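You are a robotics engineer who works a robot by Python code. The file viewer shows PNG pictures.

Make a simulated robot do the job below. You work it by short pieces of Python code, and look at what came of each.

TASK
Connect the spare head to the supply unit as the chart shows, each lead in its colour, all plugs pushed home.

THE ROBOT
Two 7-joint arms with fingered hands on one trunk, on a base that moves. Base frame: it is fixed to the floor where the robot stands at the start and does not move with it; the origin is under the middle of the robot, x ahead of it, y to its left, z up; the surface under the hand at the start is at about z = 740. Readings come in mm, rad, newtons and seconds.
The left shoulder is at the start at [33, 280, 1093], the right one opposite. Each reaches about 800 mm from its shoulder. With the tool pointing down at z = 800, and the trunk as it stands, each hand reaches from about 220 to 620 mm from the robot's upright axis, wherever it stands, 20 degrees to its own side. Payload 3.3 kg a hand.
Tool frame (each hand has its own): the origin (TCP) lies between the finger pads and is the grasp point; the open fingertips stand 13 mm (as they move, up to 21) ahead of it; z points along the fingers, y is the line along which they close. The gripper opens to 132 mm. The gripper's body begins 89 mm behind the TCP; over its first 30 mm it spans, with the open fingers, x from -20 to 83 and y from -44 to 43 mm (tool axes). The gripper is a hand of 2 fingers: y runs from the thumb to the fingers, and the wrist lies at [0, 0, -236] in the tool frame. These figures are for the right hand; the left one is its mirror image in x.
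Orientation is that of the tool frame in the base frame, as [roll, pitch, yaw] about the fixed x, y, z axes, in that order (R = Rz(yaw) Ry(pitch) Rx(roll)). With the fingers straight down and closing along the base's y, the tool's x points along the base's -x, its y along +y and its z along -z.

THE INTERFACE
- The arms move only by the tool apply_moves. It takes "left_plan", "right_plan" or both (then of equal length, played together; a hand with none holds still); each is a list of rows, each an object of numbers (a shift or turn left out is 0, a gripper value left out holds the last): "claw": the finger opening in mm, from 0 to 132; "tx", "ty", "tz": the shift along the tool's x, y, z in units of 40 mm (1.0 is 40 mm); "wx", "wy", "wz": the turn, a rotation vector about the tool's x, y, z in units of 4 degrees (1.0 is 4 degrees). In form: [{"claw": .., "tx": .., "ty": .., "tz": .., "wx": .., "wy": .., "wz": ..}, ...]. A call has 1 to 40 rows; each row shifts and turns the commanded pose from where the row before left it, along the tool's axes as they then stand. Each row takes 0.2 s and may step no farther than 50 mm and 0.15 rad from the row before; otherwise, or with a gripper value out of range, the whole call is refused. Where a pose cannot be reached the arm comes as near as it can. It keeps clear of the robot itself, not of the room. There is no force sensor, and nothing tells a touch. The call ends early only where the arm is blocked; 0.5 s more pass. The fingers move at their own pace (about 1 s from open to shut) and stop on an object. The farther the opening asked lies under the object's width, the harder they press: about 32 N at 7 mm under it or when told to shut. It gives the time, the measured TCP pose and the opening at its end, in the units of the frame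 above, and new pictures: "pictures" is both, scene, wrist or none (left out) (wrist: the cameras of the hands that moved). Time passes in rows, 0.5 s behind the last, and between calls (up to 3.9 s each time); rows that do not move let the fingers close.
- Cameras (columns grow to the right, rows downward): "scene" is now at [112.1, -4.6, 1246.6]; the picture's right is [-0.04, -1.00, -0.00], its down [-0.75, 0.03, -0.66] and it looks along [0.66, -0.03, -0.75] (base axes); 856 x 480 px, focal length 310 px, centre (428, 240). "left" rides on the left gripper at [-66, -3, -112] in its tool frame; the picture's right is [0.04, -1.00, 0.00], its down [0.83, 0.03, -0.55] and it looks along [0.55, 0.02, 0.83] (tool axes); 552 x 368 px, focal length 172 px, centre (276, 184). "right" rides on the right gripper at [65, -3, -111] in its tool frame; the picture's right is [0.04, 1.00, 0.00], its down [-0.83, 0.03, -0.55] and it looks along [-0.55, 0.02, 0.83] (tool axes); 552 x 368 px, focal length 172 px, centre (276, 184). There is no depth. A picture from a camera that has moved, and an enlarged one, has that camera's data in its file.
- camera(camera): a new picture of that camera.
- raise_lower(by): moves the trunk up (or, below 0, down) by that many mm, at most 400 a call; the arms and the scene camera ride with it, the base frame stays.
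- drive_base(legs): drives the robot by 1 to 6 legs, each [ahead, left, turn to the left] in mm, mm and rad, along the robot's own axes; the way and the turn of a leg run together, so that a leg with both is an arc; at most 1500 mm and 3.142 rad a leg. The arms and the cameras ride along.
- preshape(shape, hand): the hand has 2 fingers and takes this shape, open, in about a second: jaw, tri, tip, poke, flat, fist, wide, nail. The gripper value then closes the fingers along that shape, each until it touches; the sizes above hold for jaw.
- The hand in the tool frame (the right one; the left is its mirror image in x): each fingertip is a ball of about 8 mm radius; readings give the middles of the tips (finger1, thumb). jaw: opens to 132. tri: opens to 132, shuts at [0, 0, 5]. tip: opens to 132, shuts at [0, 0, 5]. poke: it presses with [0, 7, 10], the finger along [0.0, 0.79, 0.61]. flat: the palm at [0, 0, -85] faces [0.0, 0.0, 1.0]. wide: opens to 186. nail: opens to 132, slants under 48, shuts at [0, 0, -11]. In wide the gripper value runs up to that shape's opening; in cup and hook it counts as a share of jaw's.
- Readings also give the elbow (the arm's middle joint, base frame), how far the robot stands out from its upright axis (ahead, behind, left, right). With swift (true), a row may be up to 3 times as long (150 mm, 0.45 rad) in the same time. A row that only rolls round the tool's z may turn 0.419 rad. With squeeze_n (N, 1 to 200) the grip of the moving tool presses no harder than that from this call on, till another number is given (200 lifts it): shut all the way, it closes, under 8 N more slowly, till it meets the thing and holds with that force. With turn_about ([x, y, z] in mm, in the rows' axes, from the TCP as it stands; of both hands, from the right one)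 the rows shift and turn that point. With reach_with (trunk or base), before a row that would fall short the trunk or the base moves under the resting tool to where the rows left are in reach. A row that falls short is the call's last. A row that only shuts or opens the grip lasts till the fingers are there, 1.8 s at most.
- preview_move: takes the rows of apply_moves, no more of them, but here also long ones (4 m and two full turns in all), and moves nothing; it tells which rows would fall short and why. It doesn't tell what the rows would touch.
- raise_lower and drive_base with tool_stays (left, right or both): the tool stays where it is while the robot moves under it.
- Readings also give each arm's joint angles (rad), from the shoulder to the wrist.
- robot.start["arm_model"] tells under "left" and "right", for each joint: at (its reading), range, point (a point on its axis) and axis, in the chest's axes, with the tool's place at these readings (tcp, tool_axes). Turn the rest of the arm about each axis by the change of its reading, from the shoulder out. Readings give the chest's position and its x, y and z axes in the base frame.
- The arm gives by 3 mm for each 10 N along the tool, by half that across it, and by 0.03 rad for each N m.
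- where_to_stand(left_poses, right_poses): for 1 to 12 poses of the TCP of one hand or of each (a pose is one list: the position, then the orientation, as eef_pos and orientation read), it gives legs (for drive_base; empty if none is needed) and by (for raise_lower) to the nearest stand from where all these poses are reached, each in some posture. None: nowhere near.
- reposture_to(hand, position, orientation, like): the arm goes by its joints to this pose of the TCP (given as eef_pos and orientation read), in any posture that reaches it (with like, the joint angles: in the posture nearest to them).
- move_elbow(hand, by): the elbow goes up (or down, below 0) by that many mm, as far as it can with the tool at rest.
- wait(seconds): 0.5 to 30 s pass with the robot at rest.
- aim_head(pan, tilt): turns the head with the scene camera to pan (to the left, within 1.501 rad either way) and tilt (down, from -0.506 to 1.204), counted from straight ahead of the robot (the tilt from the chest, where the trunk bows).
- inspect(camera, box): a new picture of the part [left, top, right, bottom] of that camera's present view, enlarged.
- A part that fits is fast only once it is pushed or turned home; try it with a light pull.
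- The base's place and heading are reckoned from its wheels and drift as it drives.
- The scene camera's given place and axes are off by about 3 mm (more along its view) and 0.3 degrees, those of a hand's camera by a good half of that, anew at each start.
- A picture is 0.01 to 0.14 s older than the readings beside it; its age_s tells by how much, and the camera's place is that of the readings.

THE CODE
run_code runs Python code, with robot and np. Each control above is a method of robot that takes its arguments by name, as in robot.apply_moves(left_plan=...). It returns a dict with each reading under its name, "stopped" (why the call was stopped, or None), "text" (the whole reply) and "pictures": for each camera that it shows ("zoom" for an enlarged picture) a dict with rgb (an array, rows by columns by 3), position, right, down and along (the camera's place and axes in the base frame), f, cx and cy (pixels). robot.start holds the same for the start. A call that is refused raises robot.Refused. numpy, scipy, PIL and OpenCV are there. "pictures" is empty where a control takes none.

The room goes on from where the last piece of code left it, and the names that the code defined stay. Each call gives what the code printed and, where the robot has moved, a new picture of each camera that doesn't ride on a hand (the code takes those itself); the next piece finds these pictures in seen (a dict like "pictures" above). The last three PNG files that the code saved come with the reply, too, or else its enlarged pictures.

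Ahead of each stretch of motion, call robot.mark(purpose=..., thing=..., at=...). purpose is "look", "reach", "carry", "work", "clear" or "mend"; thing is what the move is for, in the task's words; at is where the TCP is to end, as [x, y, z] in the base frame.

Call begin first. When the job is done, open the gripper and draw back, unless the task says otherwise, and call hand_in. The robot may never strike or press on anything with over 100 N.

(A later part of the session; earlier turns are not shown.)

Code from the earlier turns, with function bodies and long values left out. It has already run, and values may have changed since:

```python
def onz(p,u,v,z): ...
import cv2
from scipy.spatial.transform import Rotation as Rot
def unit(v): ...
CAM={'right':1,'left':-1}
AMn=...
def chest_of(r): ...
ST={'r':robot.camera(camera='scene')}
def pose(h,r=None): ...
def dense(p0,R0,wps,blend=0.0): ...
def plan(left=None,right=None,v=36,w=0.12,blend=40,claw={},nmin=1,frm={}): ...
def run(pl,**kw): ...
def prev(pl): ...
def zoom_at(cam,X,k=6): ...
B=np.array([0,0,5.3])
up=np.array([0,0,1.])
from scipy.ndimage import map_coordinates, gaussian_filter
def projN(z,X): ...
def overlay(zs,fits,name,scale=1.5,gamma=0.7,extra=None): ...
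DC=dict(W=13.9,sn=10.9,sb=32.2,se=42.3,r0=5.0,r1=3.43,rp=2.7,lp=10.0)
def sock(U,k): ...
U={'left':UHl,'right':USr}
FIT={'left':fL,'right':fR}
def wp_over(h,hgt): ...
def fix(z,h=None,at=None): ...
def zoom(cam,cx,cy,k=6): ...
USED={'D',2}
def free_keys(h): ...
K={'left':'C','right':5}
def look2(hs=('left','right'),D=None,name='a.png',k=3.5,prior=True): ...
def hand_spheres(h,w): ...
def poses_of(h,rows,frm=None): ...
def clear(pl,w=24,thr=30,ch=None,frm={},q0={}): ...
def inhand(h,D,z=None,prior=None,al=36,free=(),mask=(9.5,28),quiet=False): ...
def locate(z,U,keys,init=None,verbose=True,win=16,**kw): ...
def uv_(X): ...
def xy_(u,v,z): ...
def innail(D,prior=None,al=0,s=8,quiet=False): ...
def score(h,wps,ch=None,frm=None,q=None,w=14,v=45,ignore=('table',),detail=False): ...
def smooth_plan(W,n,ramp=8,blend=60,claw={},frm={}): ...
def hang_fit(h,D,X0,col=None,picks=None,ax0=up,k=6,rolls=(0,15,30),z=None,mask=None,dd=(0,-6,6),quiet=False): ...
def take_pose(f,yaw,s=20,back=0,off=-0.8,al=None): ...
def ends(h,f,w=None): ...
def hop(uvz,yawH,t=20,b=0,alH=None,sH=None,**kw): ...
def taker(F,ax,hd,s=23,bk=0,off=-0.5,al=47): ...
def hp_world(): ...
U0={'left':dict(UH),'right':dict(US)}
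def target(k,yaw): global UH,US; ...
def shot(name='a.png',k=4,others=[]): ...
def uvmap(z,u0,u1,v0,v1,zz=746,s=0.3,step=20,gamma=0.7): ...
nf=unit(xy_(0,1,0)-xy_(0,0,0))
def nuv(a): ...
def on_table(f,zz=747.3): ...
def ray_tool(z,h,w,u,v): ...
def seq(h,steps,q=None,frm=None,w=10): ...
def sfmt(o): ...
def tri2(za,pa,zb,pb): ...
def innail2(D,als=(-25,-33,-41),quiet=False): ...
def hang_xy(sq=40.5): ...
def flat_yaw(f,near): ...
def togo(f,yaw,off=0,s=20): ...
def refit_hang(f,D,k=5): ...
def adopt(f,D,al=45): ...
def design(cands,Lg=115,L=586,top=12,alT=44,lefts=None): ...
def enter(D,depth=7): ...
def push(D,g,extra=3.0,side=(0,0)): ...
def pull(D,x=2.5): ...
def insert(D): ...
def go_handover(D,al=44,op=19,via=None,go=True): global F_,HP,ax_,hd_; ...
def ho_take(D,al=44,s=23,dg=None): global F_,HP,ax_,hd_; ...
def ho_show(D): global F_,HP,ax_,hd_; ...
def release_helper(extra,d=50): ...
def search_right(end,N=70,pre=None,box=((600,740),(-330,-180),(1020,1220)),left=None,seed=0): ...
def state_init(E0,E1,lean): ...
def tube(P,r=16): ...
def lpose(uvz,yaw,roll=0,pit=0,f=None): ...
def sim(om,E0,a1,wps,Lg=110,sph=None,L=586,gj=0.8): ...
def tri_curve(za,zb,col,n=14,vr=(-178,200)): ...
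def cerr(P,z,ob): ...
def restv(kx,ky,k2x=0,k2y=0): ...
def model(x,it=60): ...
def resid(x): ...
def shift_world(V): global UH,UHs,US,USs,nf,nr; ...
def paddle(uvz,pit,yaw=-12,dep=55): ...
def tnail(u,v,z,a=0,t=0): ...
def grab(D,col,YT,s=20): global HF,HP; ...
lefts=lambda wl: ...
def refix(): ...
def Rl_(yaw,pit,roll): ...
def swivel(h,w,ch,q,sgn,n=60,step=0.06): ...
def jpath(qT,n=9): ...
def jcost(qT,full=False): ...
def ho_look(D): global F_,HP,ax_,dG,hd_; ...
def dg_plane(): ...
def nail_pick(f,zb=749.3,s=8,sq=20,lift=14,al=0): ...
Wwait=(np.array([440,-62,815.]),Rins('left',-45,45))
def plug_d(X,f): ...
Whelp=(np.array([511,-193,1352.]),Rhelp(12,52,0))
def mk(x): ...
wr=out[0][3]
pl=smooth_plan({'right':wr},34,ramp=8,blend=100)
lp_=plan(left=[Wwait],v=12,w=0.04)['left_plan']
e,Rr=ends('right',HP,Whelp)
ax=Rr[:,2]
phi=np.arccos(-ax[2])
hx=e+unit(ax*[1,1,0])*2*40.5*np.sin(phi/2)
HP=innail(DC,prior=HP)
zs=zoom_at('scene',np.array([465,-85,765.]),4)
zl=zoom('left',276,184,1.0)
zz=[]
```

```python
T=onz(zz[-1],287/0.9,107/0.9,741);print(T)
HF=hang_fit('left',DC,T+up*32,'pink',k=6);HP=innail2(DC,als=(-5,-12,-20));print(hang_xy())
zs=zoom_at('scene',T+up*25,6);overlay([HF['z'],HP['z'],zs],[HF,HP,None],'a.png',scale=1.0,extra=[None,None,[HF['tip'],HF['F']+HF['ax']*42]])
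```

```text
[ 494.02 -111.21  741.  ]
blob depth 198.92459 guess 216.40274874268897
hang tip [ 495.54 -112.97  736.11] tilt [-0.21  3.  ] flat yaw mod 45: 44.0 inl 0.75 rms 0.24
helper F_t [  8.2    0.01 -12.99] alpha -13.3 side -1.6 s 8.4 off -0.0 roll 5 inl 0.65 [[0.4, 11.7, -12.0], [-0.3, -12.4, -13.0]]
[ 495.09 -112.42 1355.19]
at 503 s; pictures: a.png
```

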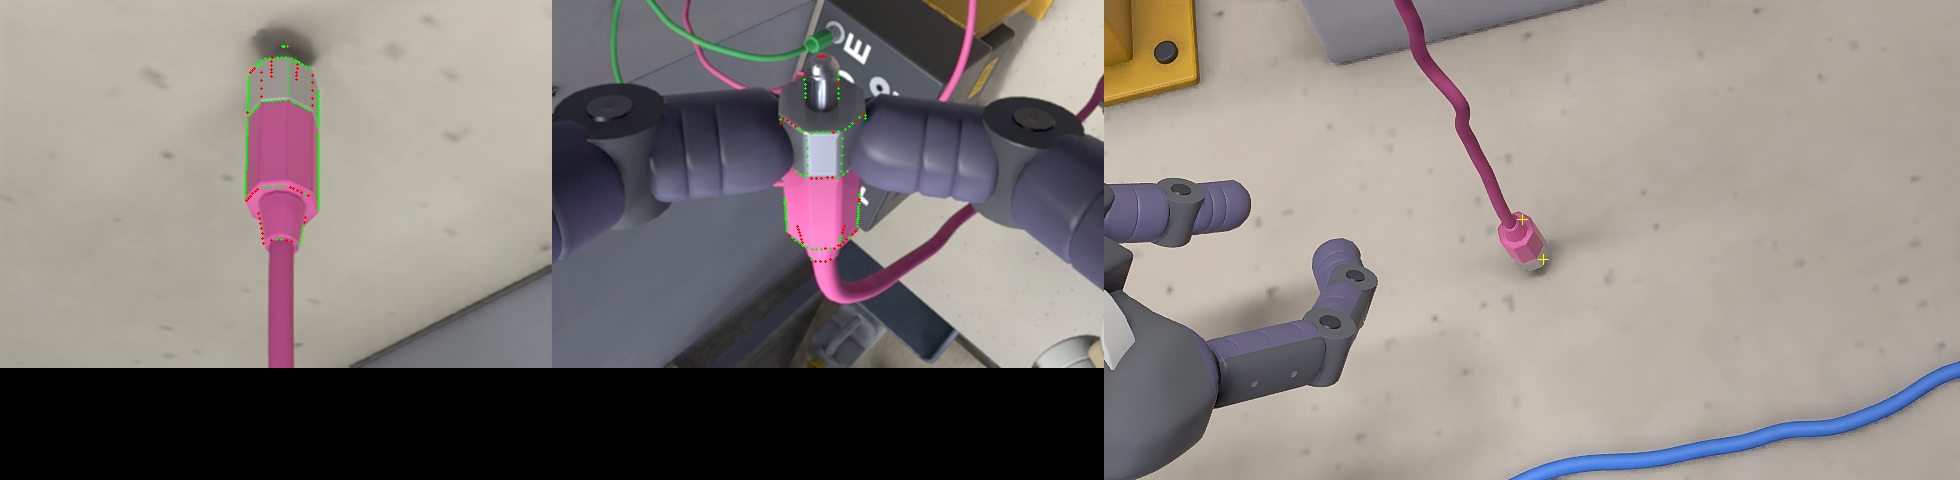

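```python
H2=dict(HF,F=T+up*(9.7+47),ax=up.copy())
wpre=take_pose(H2,-46,back=42,off=0)
pl=smooth_plan({'left':[wpre],'right':[(pose('right')[0]+up*47,pose('right')[1])]},12,ramp=4,blend=0);r=prev(pl)
if 'short' not in r['text']:
    robot.mark(purpose='reach',thing='hanging plug of the pink cable',at=take_pose(H2,-46)[0].tolist());run(pl)
    HF=hang_fit('left',DC,H2['F']+up*22,'pink',k=6);overlay([HF['z']],[HF],'a.png')
    if HF['inl']>0.6: ok=grab(DC,'pink',flat_yaw(HF,-40));print(ok)
```

```text
{'left_plan': 12, 'right_plan': 12} every row is in reach
left fingertips at the last pose, as now bent (base frame): [[448.0, -98.0, 819.0], [482.0, -65.0, 819.0]]
right fingertips at the last pose, as now bent (base frame): [[494.0, -199.0, 1402.0], [512.0, -195.0, 1418.0]]
left [462.8, -79.6, 821.4] [3.139, -0.78, -0.808] w 29.8 q [0.65, 0.5, -2.14, 1.6, 0.68, -0.74, -0.48] elb [404.4, 228.4, 1158.0]
right [510.6, -196.7, 1398.9] [-2.478, 0.0, -1.368] w 9.5 q [2.49, 0.05, -1.59, 1.64, -1.23, 0.29, -0.3] elb [227.3, -414.8, 1613.1]
t 506.0 base [123.8, -94.3, -0.308] chest [125.8, -99.3, 1379.2] stopped None
["left joints allow a turn about the tool's z of: [2.793, -4.887]", "right joints allow a turn about the tool's z of: [3.316, -2.967]"]
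blob depth 175.05583 guess 172.99664155697357
hang tip [ 497.74 -111.11  778.75] tilt [ 0.5  -0.66] flat yaw mod 45: 41.0 inl 0.70 rms 0.29
{'left_plan': 3} every row is in reach
left fingertips at the last pose, as now bent (base frame): [[478.0, -124.0, 809.0], [513.0, -93.0, 810.0]]
left [494.1, -106.8, 812.9] [-3.139, -0.772, -0.851] w 29.8 q [0.7, 0.45, -2.06, 1.48, 0.45, -0.67, -0.35] elb [415.5, 214.1, 1161.8]
right [510.7, -196.9, 1398.8] [-2.478, 0.0, -1.368] w 9.5 q [2.49, 0.05, -1.59, 1.65, -1.23, 0.29, -0.3] elb [227.3, -414.8, 1613.1]
t 510.9 base [123.8, -94.3, -0.308] chest [126.0, -99.5, 1379.2] stopped None
["left joints allow a turn about the tool's z of: [2.967, -4.887]"]
blob depth 142.63419 guess 135.6614371832122
hang tip [ 503.84 -119.37  778.79] tilt [-0.68  0.65] flat yaw mod 45: 40.2 inl 0.79 rms 0.30
  inl 0.79 to go: ahead 11.6 side 1.0 up -0.7
left [499.9, -115.5, 812.8] [-3.14, -0.801, -0.874] w 29.8 q [0.69, 0.43, -2.06, 1.43, 0.47, -0.62, -0.36] elb [415.2, 206.6, 1159.5]
right [510.6, -196.9, 1398.8] [-2.478, 0.0, -1.368] w 8.7 q [2.49, 0.05, -1.59, 1.65, -1.23, 0.29, -0.3] elb [227.3, -414.8, 1613.1]
t 514.1 base [123.8, -94.3, -0.308] chest [126.1, -99.6, 1379.2] stopped None
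["left joints allow a turn about the tool's z of: [2.967, -4.887]"]
  inl 0.19 to go: ahead -18.2 side -0.9 up 3.1
False
at 515 s; pictures: scene, a.png
```

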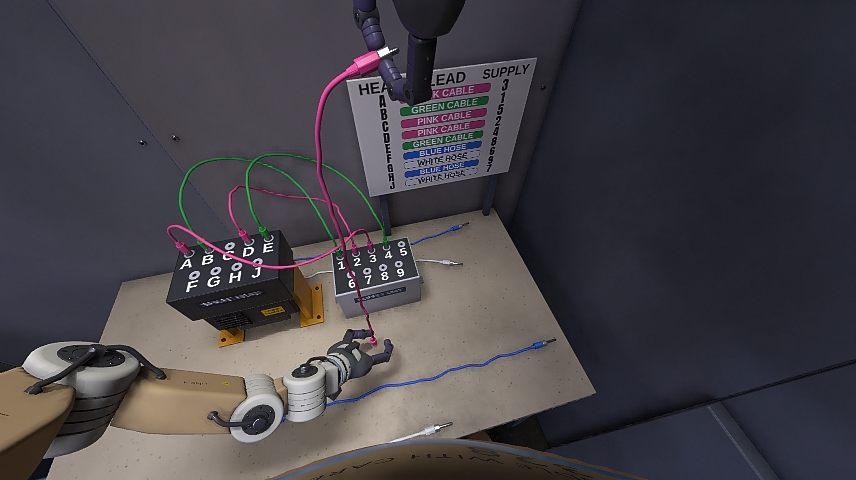

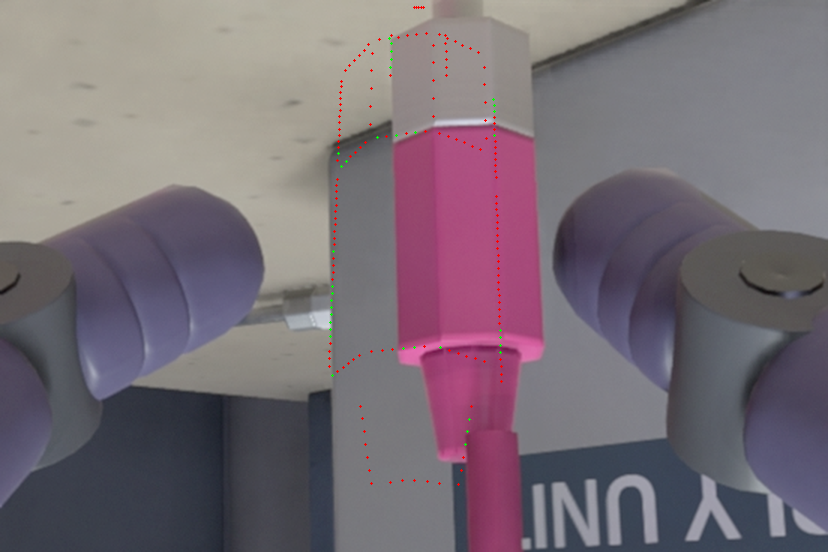

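```python
zz=[zoom('left',276,166,4) for i in range(3)];zr=zoom('right',276,196,4)
overlay(zz+[zr],[None]*4,'a.png',scale=0.85)
```

```text
at 521 s; pictures: a.png
```

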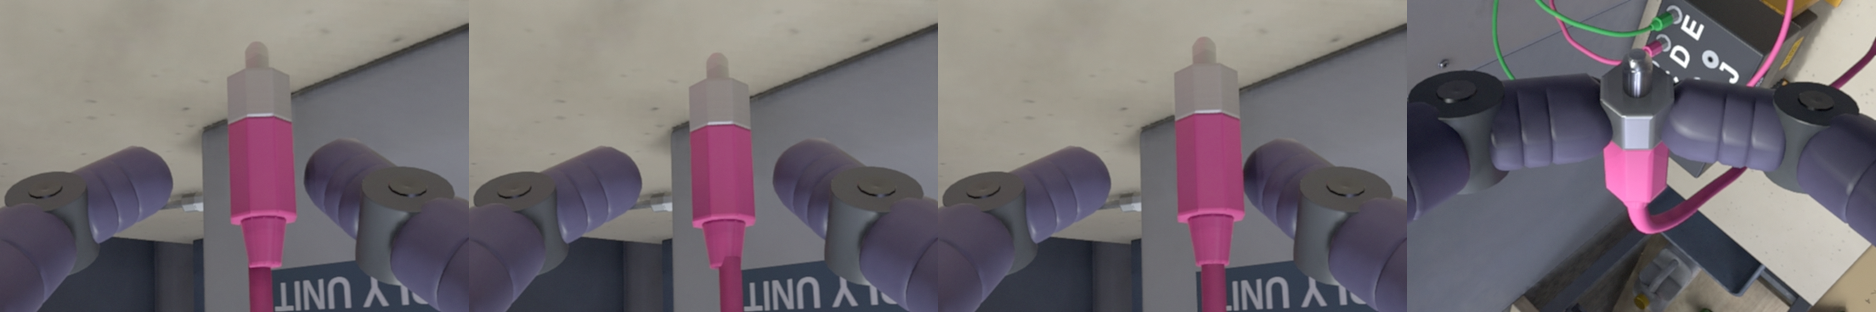

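```python
p,R=pose('left');X0=p+R@B+R[:,1]*-5
H_=[hang_fit('left',DC,X0,'pink',k=4.5,dd=(0,-5,5)) for i in range(2)]
tp=np.mean([h['tip'] for h in H_],0);dz=tp[2]-740+2.0;print(tp,dz)
H2=dict(F=np.array([tp[0],tp[1],749.7]),ax=up.copy());YT=flat_yaw(H_[0],-45)
w=take_pose(H2,YT,back=1,off=0);pl=smooth_plan({'left':[w],'right':[(pose('right')[0]-up*dz,pose('right')[1])]},6,ramp=2,blend=0);r=prev(pl)
if 'short' not in r['text'] and 25<dz<50:
    robot.mark(purpose='mend',thing='swinging plug of the pink cable, stilled on the table',at=w[0].tolist());run(pl)
    HF=hang_fit('left',DC,H2['F']+up*22,'pink',k=4.5);H3=refit_hang(HF,DC);print(H3['F']-HF['F'],H3['inl']);togo(HF,flat_yaw(HF,-45));overlay([HF['z'],H3['z']],[HF,H3],'a.png')
```

```text
blob depth 128.33418 guess 133.4914860597259
hang tip [ 505.76 -114.11  776.4 ] tilt [-0.13  0.19] flat yaw mod 45: 37.8 inl 0.85 rms 0.32
blob depth 128.33418 guess 133.4914860597259
hang tip [ 505.95 -113.83  776.27] tilt [-0.16  0.17] flat yaw mod 45: 38.0 inl 0.87 rms 0.32
[ 505.86 -113.97  776.33] 38.33469931476748
{'left_plan': 6, 'right_plan': 6} every row is in reach
left fingertips at the last pose, as now bent (base frame): [[487.0, -127.0, 770.0], [524.0, -98.0, 770.0]]
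right fingertips at the last pose, as now bent (base frame): [[494.0, -199.0, 1364.0], [512.0, -195.0, 1378.0]]
left [503.5, -111.7, 773.7] [3.136, -0.789, -0.906] w 29.8 q [0.64, 0.37, -2.05, 1.2, 0.43, -0.46, -0.31] elb [400.3, 193.0, 1146.6]
right [510.0, -195.3, 1362.4] [-2.477, 0.0, -1.37] w 8.6 q [2.42, 0.06, -1.6, 1.76, -1.2, 0.18, -0.22] elb [242.4, -423.3, 1595.6]
t 530.6 base [123.8, -94.3, -0.308] chest [126.1, -99.6, 1379.2] stopped None
["left joints allow a turn about the tool's z of: [3.142, -5.061]", "right joints allow a turn about the tool's z of: [3.316, -2.967]"]
blob depth 128.33418 guess 132.7382022379511
hang tip [ 506.4  -115.68  740.18] tilt [-0.57  1.4 ] flat yaw mod 45: 37.8 inl 0.86 rms 0.28
[-0.04 -0.13  0.13] 0.7989130434782609
  inl 0.86 to go: ahead 0.3 side -0.1 up -0.2
at 534 s; pictures: scene, a.png
```

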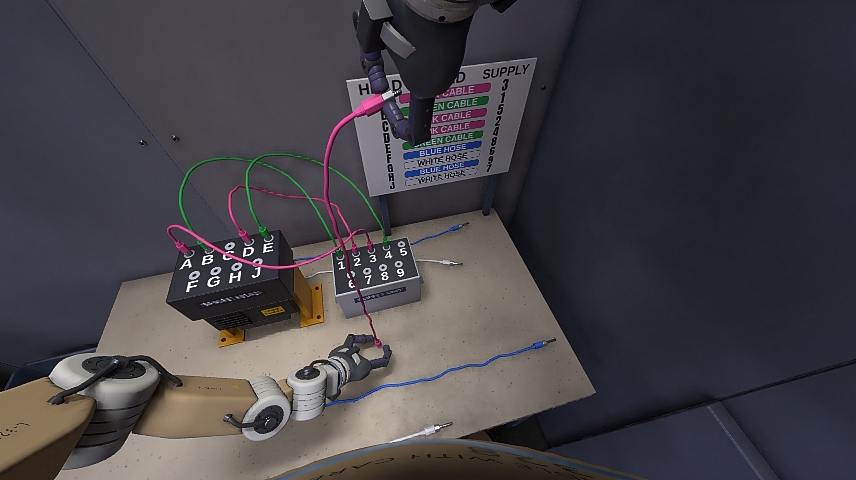

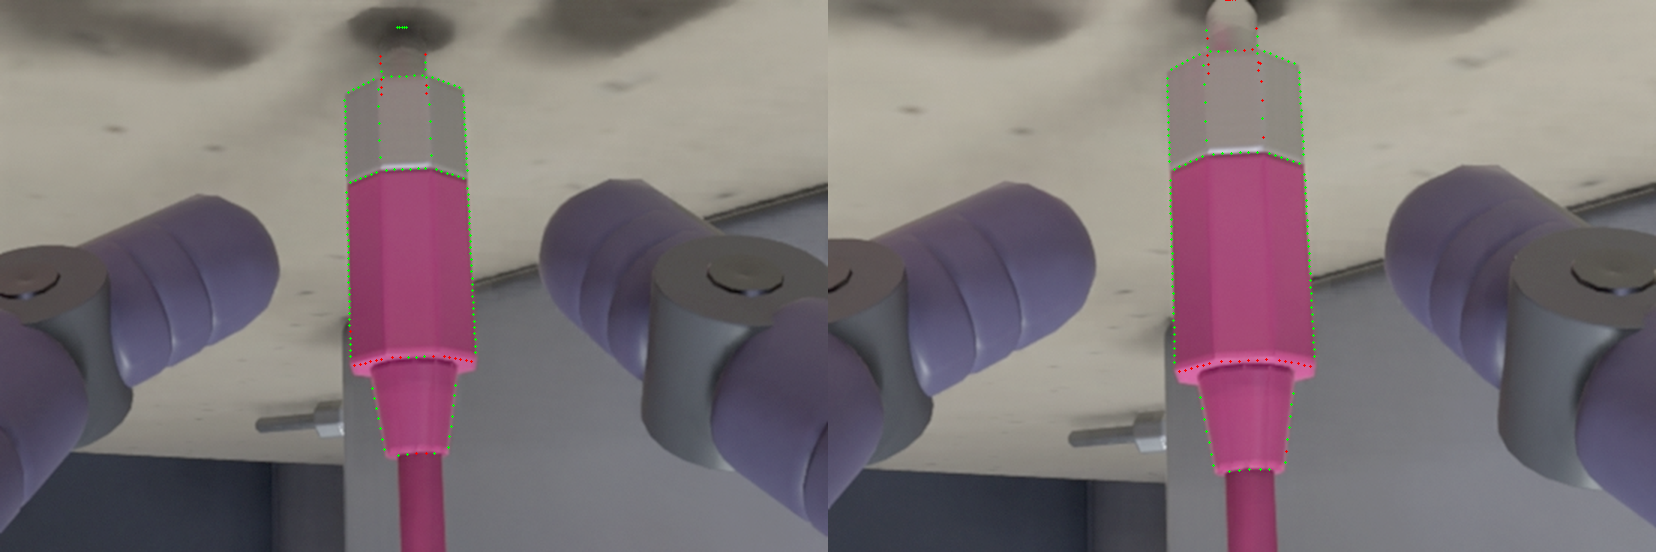

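```python
robot.mark(purpose='reach',thing='hanging plug of the pink cable',at=pose('left')[0].tolist())
run({'left_plan':[{'claw':0},{},{}]});adopt(H3,DC);HP=innail2(DC,als=(-20,-28,-36));overlay([FIT['left']['z'],HP['z']],[FIT['left'],HP],'a.png',scale=1.2)
```

```text
left [503.2, -110.4, 773.3] [3.14, -0.786, -0.905] w 10.8 q [0.64, 0.37, -2.05, 1.19, 0.43, -0.46, -0.31] elb [398.9, 190.3, 1143.8]
right [509.9, -195.2, 1362.4] [-2.479, 0.0, -1.368] w 8.6 q [2.42, 0.06, -1.6, 1.76, -1.2, 0.18, -0.22] elb [242.4, -423.3, 1595.6]
t 535.4 base [123.8, -94.3, -0.308] chest [126.1, -99.6, 1379.2] stopped None
["left joints allow a turn about the tool's z of: [3.142, -5.061]"]
left tip_t [-20.48  -0.49  25.48] alpha 45.7 side -1.1 s 19.0 off -0.6 roll -2 inl 0.84 rms 0.32 
[[-0.1, 11.0, 5.1], [-0.1, -12.7, 2.7]]
helper F_t [  9.26   0.08 -15.16] alpha -21.4 side -1.0 s 10.1 off -0.5 roll 6 inl 0.63 [[-0.6, 12.2, -12.2], [0.0, -11.4, -12.6]]
at 540 s; pictures: scene, a.png
```

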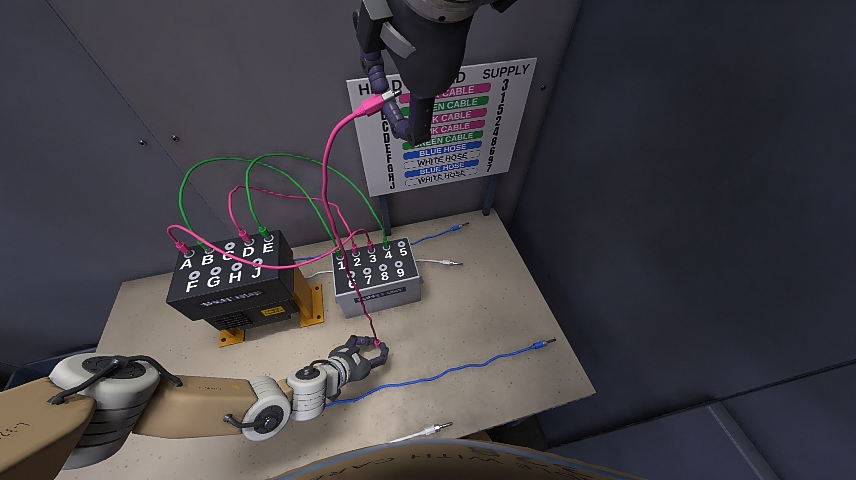

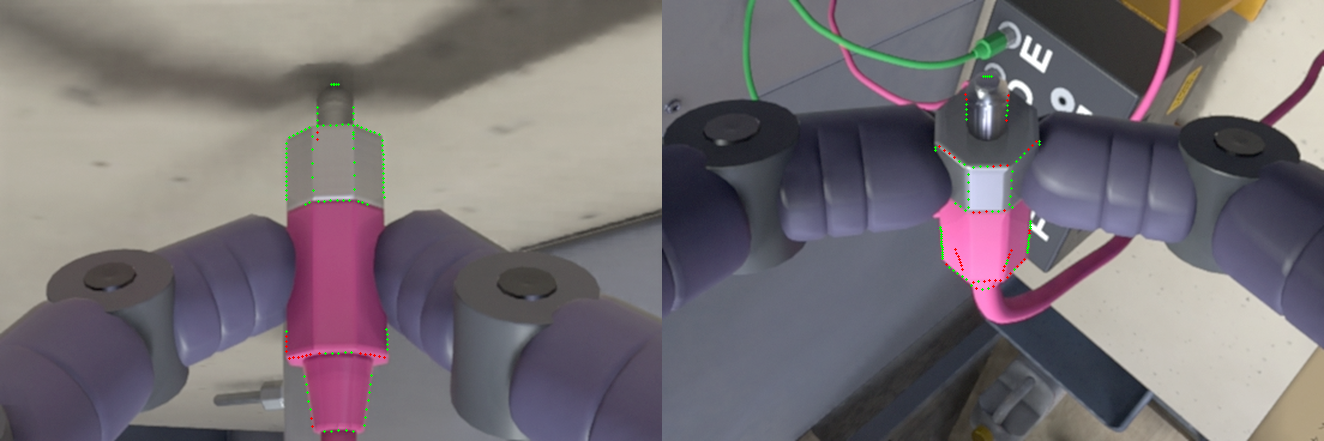

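```python
target('C',-6);ch=chest_of(ST['r']);print(U['left'],U0)
def lefts(wl): return [lpose((10,225,900),-42,0,0),lpose((-80,190,1090),-28,-5,8),lpose((-170,80,1135),-14,-8,12),lpose((-205,8,1085),-7,-3,6),(wl[0]+up*28,wl[1]),wl]
wl=wp_over('left',12);print(wl[0],score('left',lefts(wl),w=10))
cands=[((u,v,zz),yh,t,b) for u in (90,130) for v in (50,) for zz in (1270,1295) for yh in (48,56) for t in (34,44) for b in (20,)]
out=design(cands,lefts=lefts,top=8)
```

```text
{'o': array([743.76, 208.09, 989.35]), 'th': np.float64(-0.09187398505349184), 'P': 40.49} {'left': {'o': array([743.76, 208.09, 989.35]), 'th': np.float64(-0.09187398505349184), 'P': 40.49}, 'right': {'o': array([717.99, -81.28, 869.8 ]), 'th': np.float64(-0.09540001877136124), 'P': 40.49}}
[ 733.21  127.92 1033.89] (np.float64(-0.6316832034450919), np.float64(4.73603397693001), 'plugB', array([ 0.32,  0.7 , -0.2 ,  1.79, -0.86, -1.04, -0.11]))
16 reachable
((90, 50, 1270), 56, 34, 20) R 0.63/94 L 0.64/191 mid [-134. -135. 1145.] [  -4. -121. 1242.] tq 18 tw -106 maxd 535 n 23
((90, 50, 1295), 56, 34, 20) R 0.63/94 L 0.62/191 mid [-133. -129. 1159.] [  -9. -117. 1266.] tq 18 tw -114 maxd 536 n 23
((90, 50, 1270), 48, 34, 20) R 0.64/91 L 0.65/180 mid [-128. -133. 1144.] [   3. -123. 1240.] tq 19 tw -108 maxd 535 n 23
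((90, 50, 1295), 48, 34, 20) R 0.64/90 L 0.63/180 mid [-127. -126. 1158.] [  -1. -120. 1264.] tq 19 tw -116 maxd 536 n 23
((90, 50, 1270), 48, 44, 20) R 0.60/102 L 0.73/178 mid [-134. -139. 1133.] [  -2. -125. 1224.] tq 18 tw -93 maxd 534 n 23
((90, 50, 1295), 48, 44, 20) R 0.60/103 L 0.71/178 mid [-132. -134. 1147.] [  -5. -123. 1248.] tq 19 tw -102 maxd 536 n 23
((130, 50, 1295), 56, 44, 20) R 0.65/87 L 0.73/183 mid [-116. -123. 1147.] [  15. -108. 1246.] tq 19 tw -100 maxd 536 n 23
((130, 50, 1270), 56, 44, 20) R 0.66/87 L 0.74/175 mid [-118. -129. 1134.] [  18. -111. 1222.] tq 19 tw -91 maxd 535 n 23
at 540 s; pictures: none, as the robot has not moved
```

```python
print([l for l in ST['r']['text'].split('\n') if 'trunk' in l]);print(AMn['left']['rng'].T)
from scipy.interpolate import splprep,splev
def curve(pts,n=60):
    t,_=splprep(np.array([xy_(*p) for p in pts]).T,s=0,k=min(3,len(pts)-1));return np.array(splev(np.linspace(0,1,n),t)).T
ARCH={'A3':curve([(-290,0,1033),(-282,12,1078),(-240,58,1105),(-148,120,1078),(-75,138,1058),(12,115,1049),(60,48,1008),(79,6,955),(81,0,913)])}
def hand_pts(h,w,f=None,op=10):
    S=hand_spheres(h,op);S=np.vstack([S,[[CAM[h]*55,0,-121,13],[0,0,-90,22]]])
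    if f is not None: S=np.vstack([S]+[np.r_[f['Ft']+f['axt']*s,7.5] for s in np.arange(-f['D']['lp']+4,43,10)])
    return w[0]+S[:,:3]@w[1].T,S[:,3]
def arch_d(h,wps,f=None,op=10,frm=None,keys=None):
    p0,R0=frm or pose(h);P,Rs=dense(p0,R0,wps,0);out=1e9;A=np.vstack([ARCH[k] for k in (keys or ARCH)])
    for p,R in zip(P[::8],Rs[::8]):
        X,r=hand_pts(h,(p,R),f,op);out=min(out,(np.linalg.norm(X[:,None]-A[None],axis=2).min(1)-r-3).min())
    return out
def optimize(cost,lo,hi,N=120,seed=0,x0=None):
    rg=np.random.default_rng(seed);lo,hi=np.array(lo,float),np.array(hi,float);out=[]
    for i in range(N):
        x=(np.array(x0,float) if (x0 is not None and i==0) else lo+(hi-lo)*rg.random(len(lo))) if i<(N//3 if x0 is None else 1) else np.clip(out[0][1]+(hi-lo)*(0.15 if i<0.7*N else 0.06)*rg.normal(size=len(lo))*(rg.random(len(lo))<0.5),lo,hi)
        c=cost(x);out.append((c[0],x,c[1:]));out.sort(key=lambda o:-o[0])
    print(np.round(out[0][1],1).tolist(),out[0][2]);return out[0][1]
def mkC(x): return [lpose(x[0:3],x[3],0,x[4]),lpose(x[5:8],x[8],0,x[9]),lpose(x[10:13],x[13],0,x[14]),(wl[0]+up*22,wl[1]),wl]
def costC(x):
    w=mkC(x);s=score('left',w,w=10,ignore=('table','plugB','plugD'));a=arch_d('left',w[:3],FIT['left']);P=np.array([pose('left')[0]]+[q[0] for q in w]);L=np.linalg.norm(np.diff(P,axis=0),axis=1).sum()
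    return 200*min(s[0],0.3)+min(s[1],20)+min(a,15)-0.08*L,round(s[0],2),round(s[1]),s[2],s[3].round(2),round(a),round(L)
import time;t0=time.time()
xC=optimize(costC,[-10,170,950,-55,0, -90,40,1050,-50,0, -210,5,1050,-25,0],[90,260,1080,-20,20, 40,130,1110,-10,25, -185,35,1100,-5,22],N=150);print(time.time()-t0)
```

```text
['trunk travel left (down, up): [-661.0, 100.0]']
[[-1.15 -0.4  -2.57  0.03 -1.47 -2.01 -3.  ]
 [ 2.97  2.57  2.57  2.51  1.47  2.01  3.  ]]
[59.3, 181.0, 1009.5, -47.5, 3.1, 17.4, 111.3, 1078.7, -49.6, 2.0, -185.0, 35.0, 1069.2, -12.7, 4.2] (np.float64(0.35), 31, 'head', array([ 1.15,  1.08, -1.52,  1.82, -0.62, -0.79,  0.55]), 16, 675)
11.906244993209839
at 540 s; pictures: none, as the robot has not moved
```

```python
x=xC.copy();x[4]=6;x[9]=8;x[14]=8;print(costC(x));xC=x
lefts=lambda wl:mkC(xC)
out=design([((110,50,1285),54,38,20),((90,50,1280),54,34,20),((130,50,1295),52,42,20)],lefts=lefts)
ha_,hb_=hop((110,50,1285),54,38,20,alT=44)
pl=plan(left=mkC(xC),right=[ha_],v=30,w=0.09,blend=50)
# slow end
clear(pl,w=10);prev(pl);PL=poses_of('left',pl['left_plan']);PR=poses_of('right',pl['right_plan'])
print([int(np.linalg.norm(ends('left',FIT['left'],a)[0]-ends('right',HP,b)[0])) for a,b in zip(PL,PR)])
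print([uv_(a[0]+a[1]@FIT['left']['tipt']).round().astype(int).tolist() for a in PL[-9:]])
```

```text
(np.float64(36.1539839501004), np.float64(0.28), 31, 'head', array([ 1.09,  1.08, -1.43,  1.81, -0.64, -0.8 ,  0.52]), 16, 676)
3 reachable
((90, 50, 1280), 54, 34, 20) R 0.63/95 L 0.64/188 mid [-132. -132. 1151.] [  -4. -120. 1251.] tq 18 tw -110 maxd 533 n 22
((110, 50, 1285), 54, 38, 20) R 0.66/84 L 0.67/186 mid [-124. -128. 1149.] [   7. -115. 1248.] tq 19 tw -106 maxd 533 n 22
((130, 50, 1295), 52, 42, 20) R 0.69/77 L 0.71/179 mid [-113. -121. 1150.] [  19. -110. 1249.] tq 19 tw -105 maxd 534 n 22
left margin 0.29 {'plugB': (4.7, 23, 2), 'plugD': (6.3, 23, 10)} end q [1.12, 1.08, -1.48, 1.81, -0.63, -0.79, 0.53] elb [ 443.  349. 1310.]
right margin 0.27 {} end q [1.46, 0.26, -1.36, 1.27, -0.45, 0.17, 0.08] elb [ 316. -504. 1354.]
{'left_plan': 24, 'right_plan': 24} every row is in reach
left fingertips at the last pose, as now bent (base frame): [[736.0, 116.0, 1031.0], [737.0, 139.0, 1032.0]]
right fingertips at the last pose, as now bent (base frame): [[657.0, -175.0, 1296.0], [674.0, -191.0, 1290.0]]
[558, 536, 505, 475, 445, 414, 384, 354, 324, 296, 271, 251, 237, 234, 242, 256, 272, 290, 309, 331, 355, 379, 396, 402]
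[[-57, 83, 1075], [-84, 73, 1074], [-112, 63, 1073], [-139, 52, 1071], [-165, 41, 1066], [-187, 27, 1054], [-202, 12, 1032], [-209, 3, 1013], [-209, 3, 1001]]
at 540 s; pictures: scene
```

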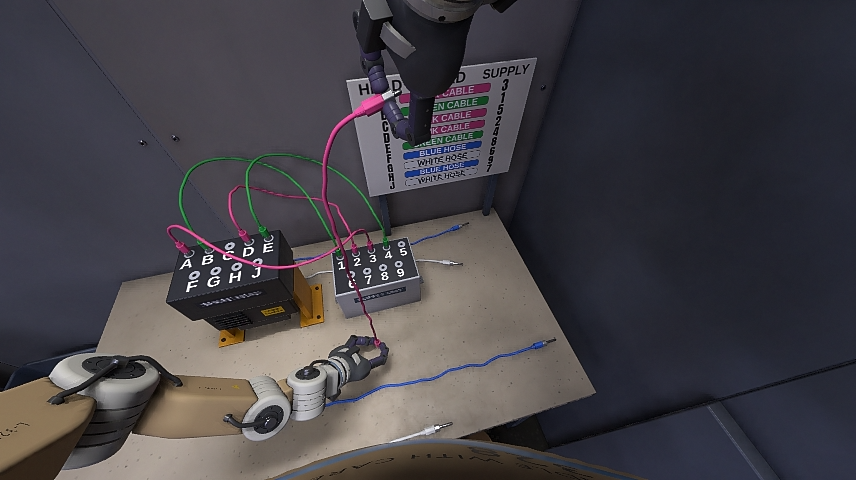

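```python
robot.mark(purpose='carry',thing='pink cable plug to head socket C',at=wl[0].tolist())
run(pl)
o=look2(('left',))
```

```text
left [734.6, 128.0, 1033.8] [3.122, -0.774, -0.088] w 11.2 q [1.16, 1.08, -1.54, 1.83, -0.62, -0.8, 0.56] elb [445.1, 348.4, 1317.0]
right [673.5, -173.9, 1290.3] [2.358, 1.177, -3.039] w 8.7 q [1.47, 0.27, -1.38, 1.3, -0.43, 0.16, 0.09] elb [314.6, -508.3, 1356.1]
t 545.2 base [123.8, -94.3, -0.308] chest [128.0, -99.0, 1379.6] stopped None
["left joints allow a turn about the tool's z of: [3.84, -5.236]", "right joints allow a turn about the tool's z of: [3.84, -3.84]"]
left tip_t [-20.58  -0.55  25.62] alpha 45.2 side -1.5 s 19.2 off -0.3 roll -2 inl 0.87 rms 0.29 
holes ['F', 'G', 'H', 'J', 'C'] o [746.4  206.8  989.98] th -5.59 rms 0.069
left tip minus hole [-0.73  1.55 11.11] tilt deg [ 0.34 -0.77]
at 545 s; pictures: scene, a.png
```

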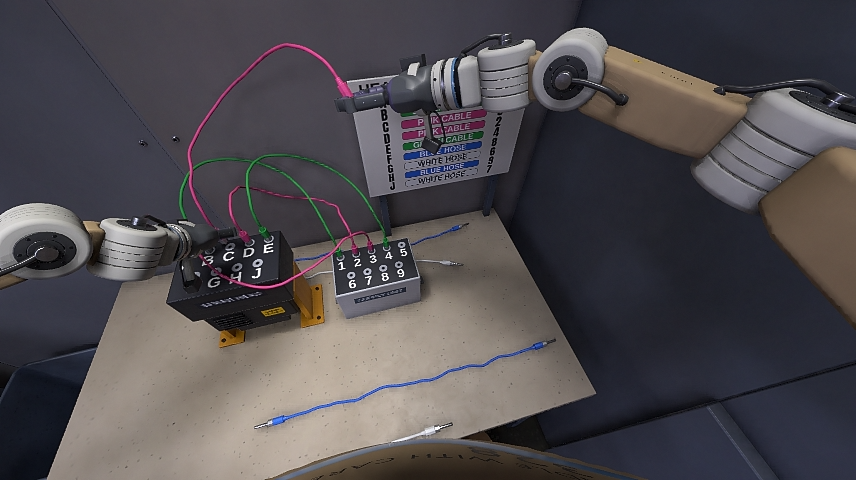

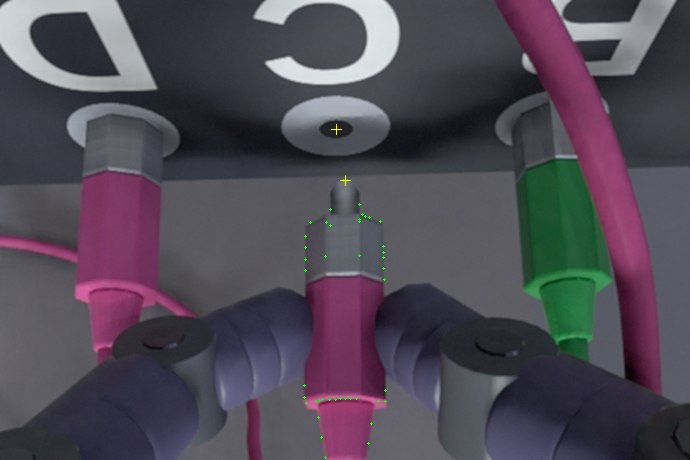

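```python
def seat(h,D,prior=True,**kw):
    f=inhand(h,D,prior=FIT[h] if prior else None,**kw);FIT[h]=f
    z=zoom_at(h,sock(U[h],K[h]),1.8);V,_=locate(z,U[h],free_keys(h))
    if np.linalg.norm(sock(V,K[h])-sock(U[h],K[h]))<3.5 and abs(V['th']-U[h]['th'])<0.025:U[h]=V
    else: print('  hole fit rejected')
    d=f['F']-sock(U[h],K[h]);print(h,'nut face minus hole',d);return d
def insert(D):
    ims=[];snap=lambda:ims.append(zoom_at('left',FIT['left']['F'],4))
    g,d=enter(D,D['lp']-2.7);snap();ok=False
    if 1<g<7.9 and np.abs(np.degrees(FIT['left']['ax'][:2])).max()<5:
        g,d=push(D,g);snap()
        if g<0.6:
            g,d=pull(D);snap();ok=g<0.5 and ST['zc']-pose('left')[0][2]>0.8
    overlay(ims,[None]*len(ims),'a.png',scale=1.0);print('HOME' if ok else 'NOT YET');return ok
ok=insert(DC)
```

```text
left [736.2, 125.9, 1018.9] [3.101, -0.782, -0.084] w 11.2 q [1.12, 1.08, -1.56, 1.8, -0.5, -0.79, 0.48] elb [441.0, 347.2, 1312.7]
right [673.1, -174.0, 1290.9] [2.35, 1.171, -3.046] w 8.7 q [1.47, 0.27, -1.38, 1.3, -0.44, 0.16, 0.09] elb [313.6, -508.3, 1358.6]
t 546.7 base [123.8, -94.3, -0.308] chest [126.8, -100.1, 1381.5] stopped None
["left joints allow a turn about the tool's z of: [3.84, -5.061]"]
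left tip_t [-20.64  -0.53  25.06] alpha 45.0 side -1.5 s 18.9 off -0.6 roll -2 inl 0.86 rms 0.28 
holes ['G', 'H'] o [749.67 202.92 989.98] th -7.23 rms 0.696
  hole fit rejected
left nut face minus hole [ 0.69 -1.03  6.3 ]
  gap along the sight line 6.64 tilt [0.22 0.11] tcp [ 736.2  125.9 1018.9]
left [735.1, 125.0, 1013.1] [3.1, -0.787, -0.078] w 11.0 q [1.1, 1.07, -1.57, 1.78, -0.45, -0.79, 0.46] elb [443.2, 345.2, 1306.8]
right [673.2, -173.9, 1290.7] [2.35, 1.171, -3.046] w 8.7 q [1.47, 0.26, -1.38, 1.29, -0.44, 0.16, 0.09] elb [313.1, -507.5, 1355.7]
t 547.7 base [123.8, -94.3, -0.308] chest [125.6, -99.6, 1381.1] stopped None
["left joints allow a turn about the tool's z of: [3.84, -4.887]"]
left tip_t [-20.2   -0.67  24.91] alpha 44.4 side -1.8 s 18.5 off -0.1 roll -3 inl 0.69 rms 0.33 
holes ['G', 'H'] o [751.46 200.98 989.98] th -7.86 rms 0.094
  hole fit rejected
left nut face minus hole [ 0.02 -1.86  0.92]
  gap along the sight line 1.03 tilt [ 0.46 -0.14] tcp [ 735.1  125.  1013.1]
  preload 7.1
NOT YET
at 548 s; pictures: scene, a.png
```

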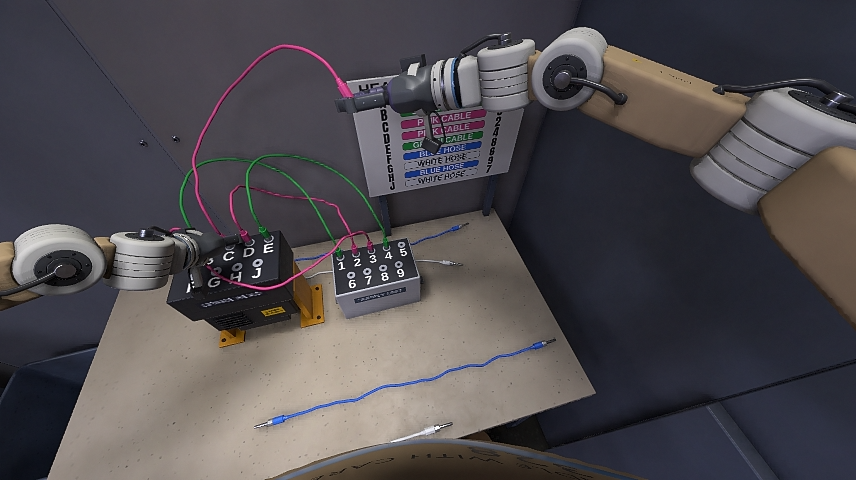

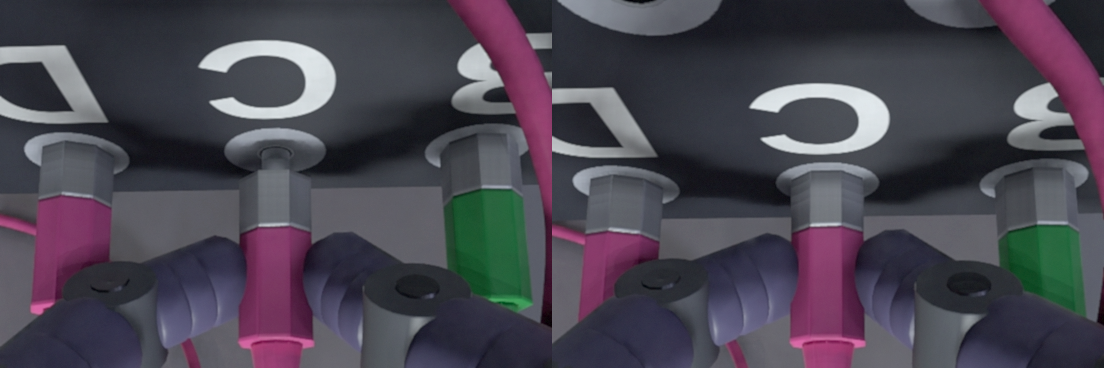

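```python
from scipy.optimize import least_squares
def ring_edges(z,X,R,win=3.0,amax=100,skip=0):
    g=cv2.GaussianBlur(cv2.cvtColor(z['rgb'],cv2.COLOR_RGB2GRAY).astype(np.float32),(0,0),0.8);c=unit((z['position']-X)*[1,1,0]);t=np.cross(up,c)
    a=np.radians(np.linspace(-amax,amax,61));a=a[np.abs(a)>=np.radians(skip)];E=np.cos(a)[:,None]*c+np.sin(a)[:,None]*t;uv=projN(z,X+E*R)
    tg=projN(z,X+(np.cos(a+.01)[:,None]*c+np.sin(a+.01)[:,None]*t)*R)-uv;tg/=np.linalg.norm(tg,axis=1,keepdims=True);n=np.c_[tg[:,1],-tg[:,0]];n*=np.sign(((uv-projN(z,X))*n).sum(1))[:,None]
    o=np.arange(-win,win+.01,0.25);Q=uv[:,None]+n[:,None]*o[None,:,None];sm=lambda Q:map_coordinates(g,[Q[...,1]-.5,Q[...,0]-.5],order=1,cval=np.nan)
    e=sm(Q-n[:,None]*1.0)-sm(Q+n[:,None]*1.0);e=np.nan_to_num(e,nan=-99);j=e.argmax(1);return E,uv+n*o[j][:,None],n,e.max(1)
def ring_gap(f,R=None,z=None,gs=None,quiet=False):
    z=z or f['z'];F=f['F'];R0=R or 10.9;gs=np.arange(-1.5,f['D']['lp']+1,0.3) if gs is None else gs
    cen=lambda g:F-f['ax']*g
    sc=[np.mean(np.clip(ring_edges(z,cen(g),R0,1.0)[3],-5,25)) for g in gs];g0=gs[int(np.argmax(sc))];t=np.cross(up,unit((z['position']-F)*[1,1,0]));x=np.array([g0,R0,0.])
    for win in (5,3,2):
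        E,q,n,e=ring_edges(z,cen(x[0])+t*x[2],x[1],win);ok=e>max(6,0.3*np.median(e))
        res=lambda x:np.r_[((projN(z,cen(x[0])+t*x[2]+E[ok]*x[1])-q[ok])*n[ok]).sum(1),(x[1]-R0)*(1 if R is None else 8)]
        s=least_squares(res,x,loss='soft_l1',f_scale=0.5);x=s.x
    if not quiet:print('  ring: gap %.2f R %.2f side %.2f n %d rms %.2f'%(x[0],x[1],x[2],ok.sum(),np.sqrt(np.mean(s.fun**2))))
    return x[0],dict(uv=projN(z,cen(x[0])+t*x[2]+E*x[1]),ok=ok),cen(x[0])+t*x[2]
zc_=zoom_at('left',FIT['left']['F']+up*12,4);g,rf,Xr=ring_gap(FIT['left'],z=zc_);g,rf2,Xr=ring_gap(FIT['left'])
overlay([zc_,FIT['left']['z']],[rf,rf2],'a.png')
```

```text
ring: gap 0.02 R 10.23 side 0.10 n 61 rms 0.25
  ring: gap 0.02 R 10.23 side 0.11 n 61 rms 0.30
at 548 s; pictures: a.png
```

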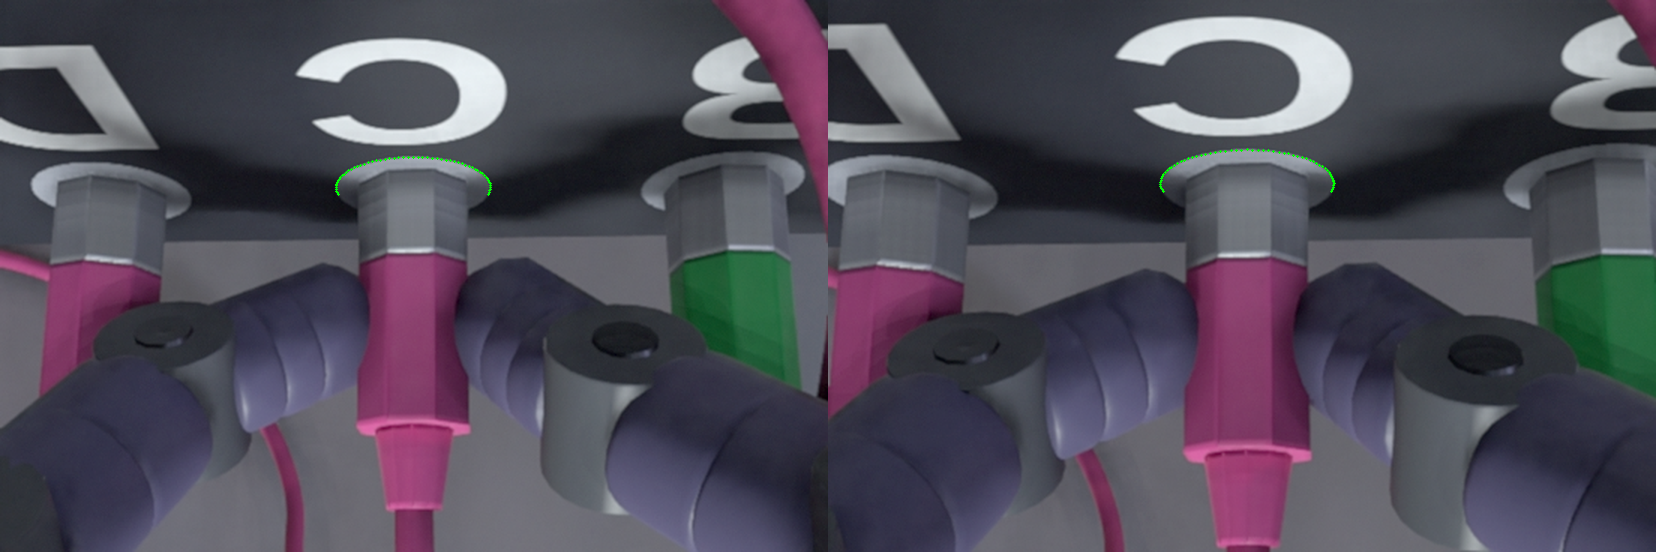

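```python
def seat2(h,D,**kw):
    f=inhand(h,D,prior=FIT[h],**kw);FIT[h]=f;z=f['z'] if D['lp']<15 else zoom_at(h,f['F']-f['ax']*8,3.6)
    g,f['ring'],Xr=ring_gap(f,z=z);f['zr']=z;d=f['F']-sock(U[h],K[h]);print('  gap %.2f'%g,'tilt',np.degrees(f['ax'][:2]),'ring minus model',Xr-sock(U[h],K[h]),'tcp',pose(h)[0]);return g,d
g,d=pull(DC);shot()
```

```text
left [734.7, 126.5, 1012.9] [3.106, -0.774, -0.088] w 11.2 q [1.11, 1.07, -1.56, 1.79, -0.49, -0.79, 0.47] elb [437.8, 349.2, 1308.0]
right [674.2, -173.4, 1288.7] [2.35, 1.171, -3.046] w 8.7 q [1.47, 0.27, -1.38, 1.3, -0.44, 0.16, 0.1] elb [312.8, -507.6, 1356.5]
t 548.4 base [123.9, -94.3, -0.308] chest [129.0, -99.7, 1381.0] stopped None
["left joints allow a turn about the tool's z of: [3.84, -5.061]"]
left tip_t [-21.29  -0.52  24.72] alpha 42.4 side -1.6 s 19.1 off 0.0 roll -2 inl 0.76 rms 0.31 
  ring: gap -0.21 R 10.15 side 0.12 n 61 rms 0.23
  gap -0.21 tilt [ 3.25 -0.47] ring minus model [-1.25 -0.44  0.26] tcp [ 734.7  126.5 1012.9]
  pull 2.7
at 548 s; pictures: scene, a.png
```

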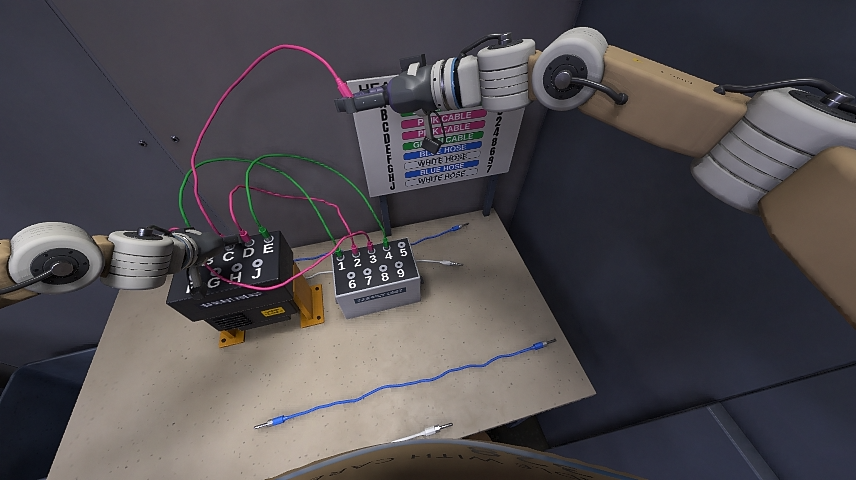

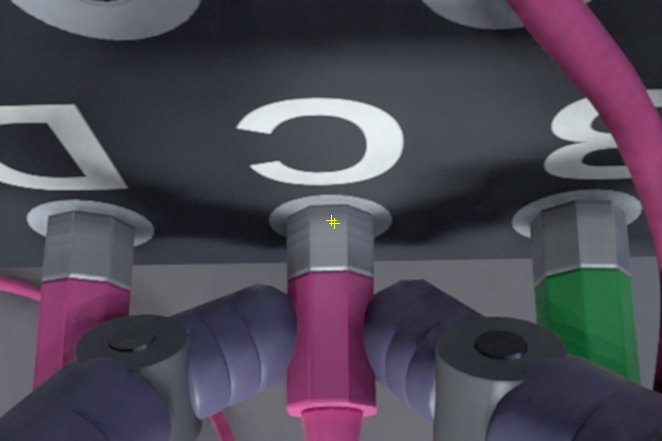

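```python
USED.add('C')
HP=innail2(DC,als=(-14,-22,-30));F_,ax_,hd_=hp_world();print(uv_(F_),ax_,hd_)
wt=taker(F_,ax_,hd_,al=44);wpre=taker(F_,ax_,hd_,bk=20,s=35,al=44);wpre2=taker(F_,ax_,hd_,bk=85,s=55,al=44)
print([uv_(w[0]).round() for w in (wpre2,wpre,wt)])
p,R=pose('left');w0=(p+nf*26+up*30,R)
def mkH(x): return [w0,(xy_(*x[0:3]),Rl_(*x[3:6])),(xy_(*x[6:9]),Rl_(*x[9:12])),wpre2,wpre,wt]
def costH(x):
    w=mkH(x);s=score('left',w,w=20,ignore=('table','plugB','plugD','plugC'));a=arch_d('left',w[2:3],None,20,frm=w[1]);P=np.array([p]+[q[0] for q in w]);L=np.linalg.norm(np.diff(P,axis=0),axis=1).sum()
    Ra=[R]+[q[1] for q in w];A=sum(Rot.from_matrix(a_.T@b_).magnitude() for a_,b_ in zip(Ra[:-1],Ra[1:]))
    return 200*min(s[0],0.3)+min(s[1],20)+min(a,10)-0.08*L-10*A,round(s[0],2),round(s[1]),s[2],s[3].round(2),round(a),round(L),round(A,2)
xH=optimize(costH,[-195,40,1095,-35,25,-10, -70,40,1130,-65,10,-25],[-140,70,1150,0,60,10, 50,110,1270,-15,50,10],N=130)
zs=zoom_at('scene',xy_(-100,0,1150),1.6);overlay([HP['z'],zs],[HP,None],'a.png',scale=1.0)
```

```text
helper F_t [  6.23   0.5  -11.55] alpha -20.7 side -1.0 s 6.0 off 1.7 roll 2 inl 0.61 [[-0.6, 12.2, -12.2], [0.0, -11.4, -12.6]]
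[ 106.06   45.64 1286.26] [0.55 0.32 0.77] [ 0.72 -0.64 -0.28]
[array([  35.,   84., 1355.]), array([  79.,   44., 1322.]), array([  94.,   34., 1308.])]
[-140.0, 51.8, 1109.5, -23.0, 25.0, -3.4, 14.7, 54.2, 1249.4, -60.0, 10.0, -25.0] (np.float64(0.3), 45, 'plugE', array([ 1.89,  0.48, -1.49,  1.27, -1.09,  0.33,  0.94]), 10, 548, 1.92)
at 548 s; pictures: a.png
```

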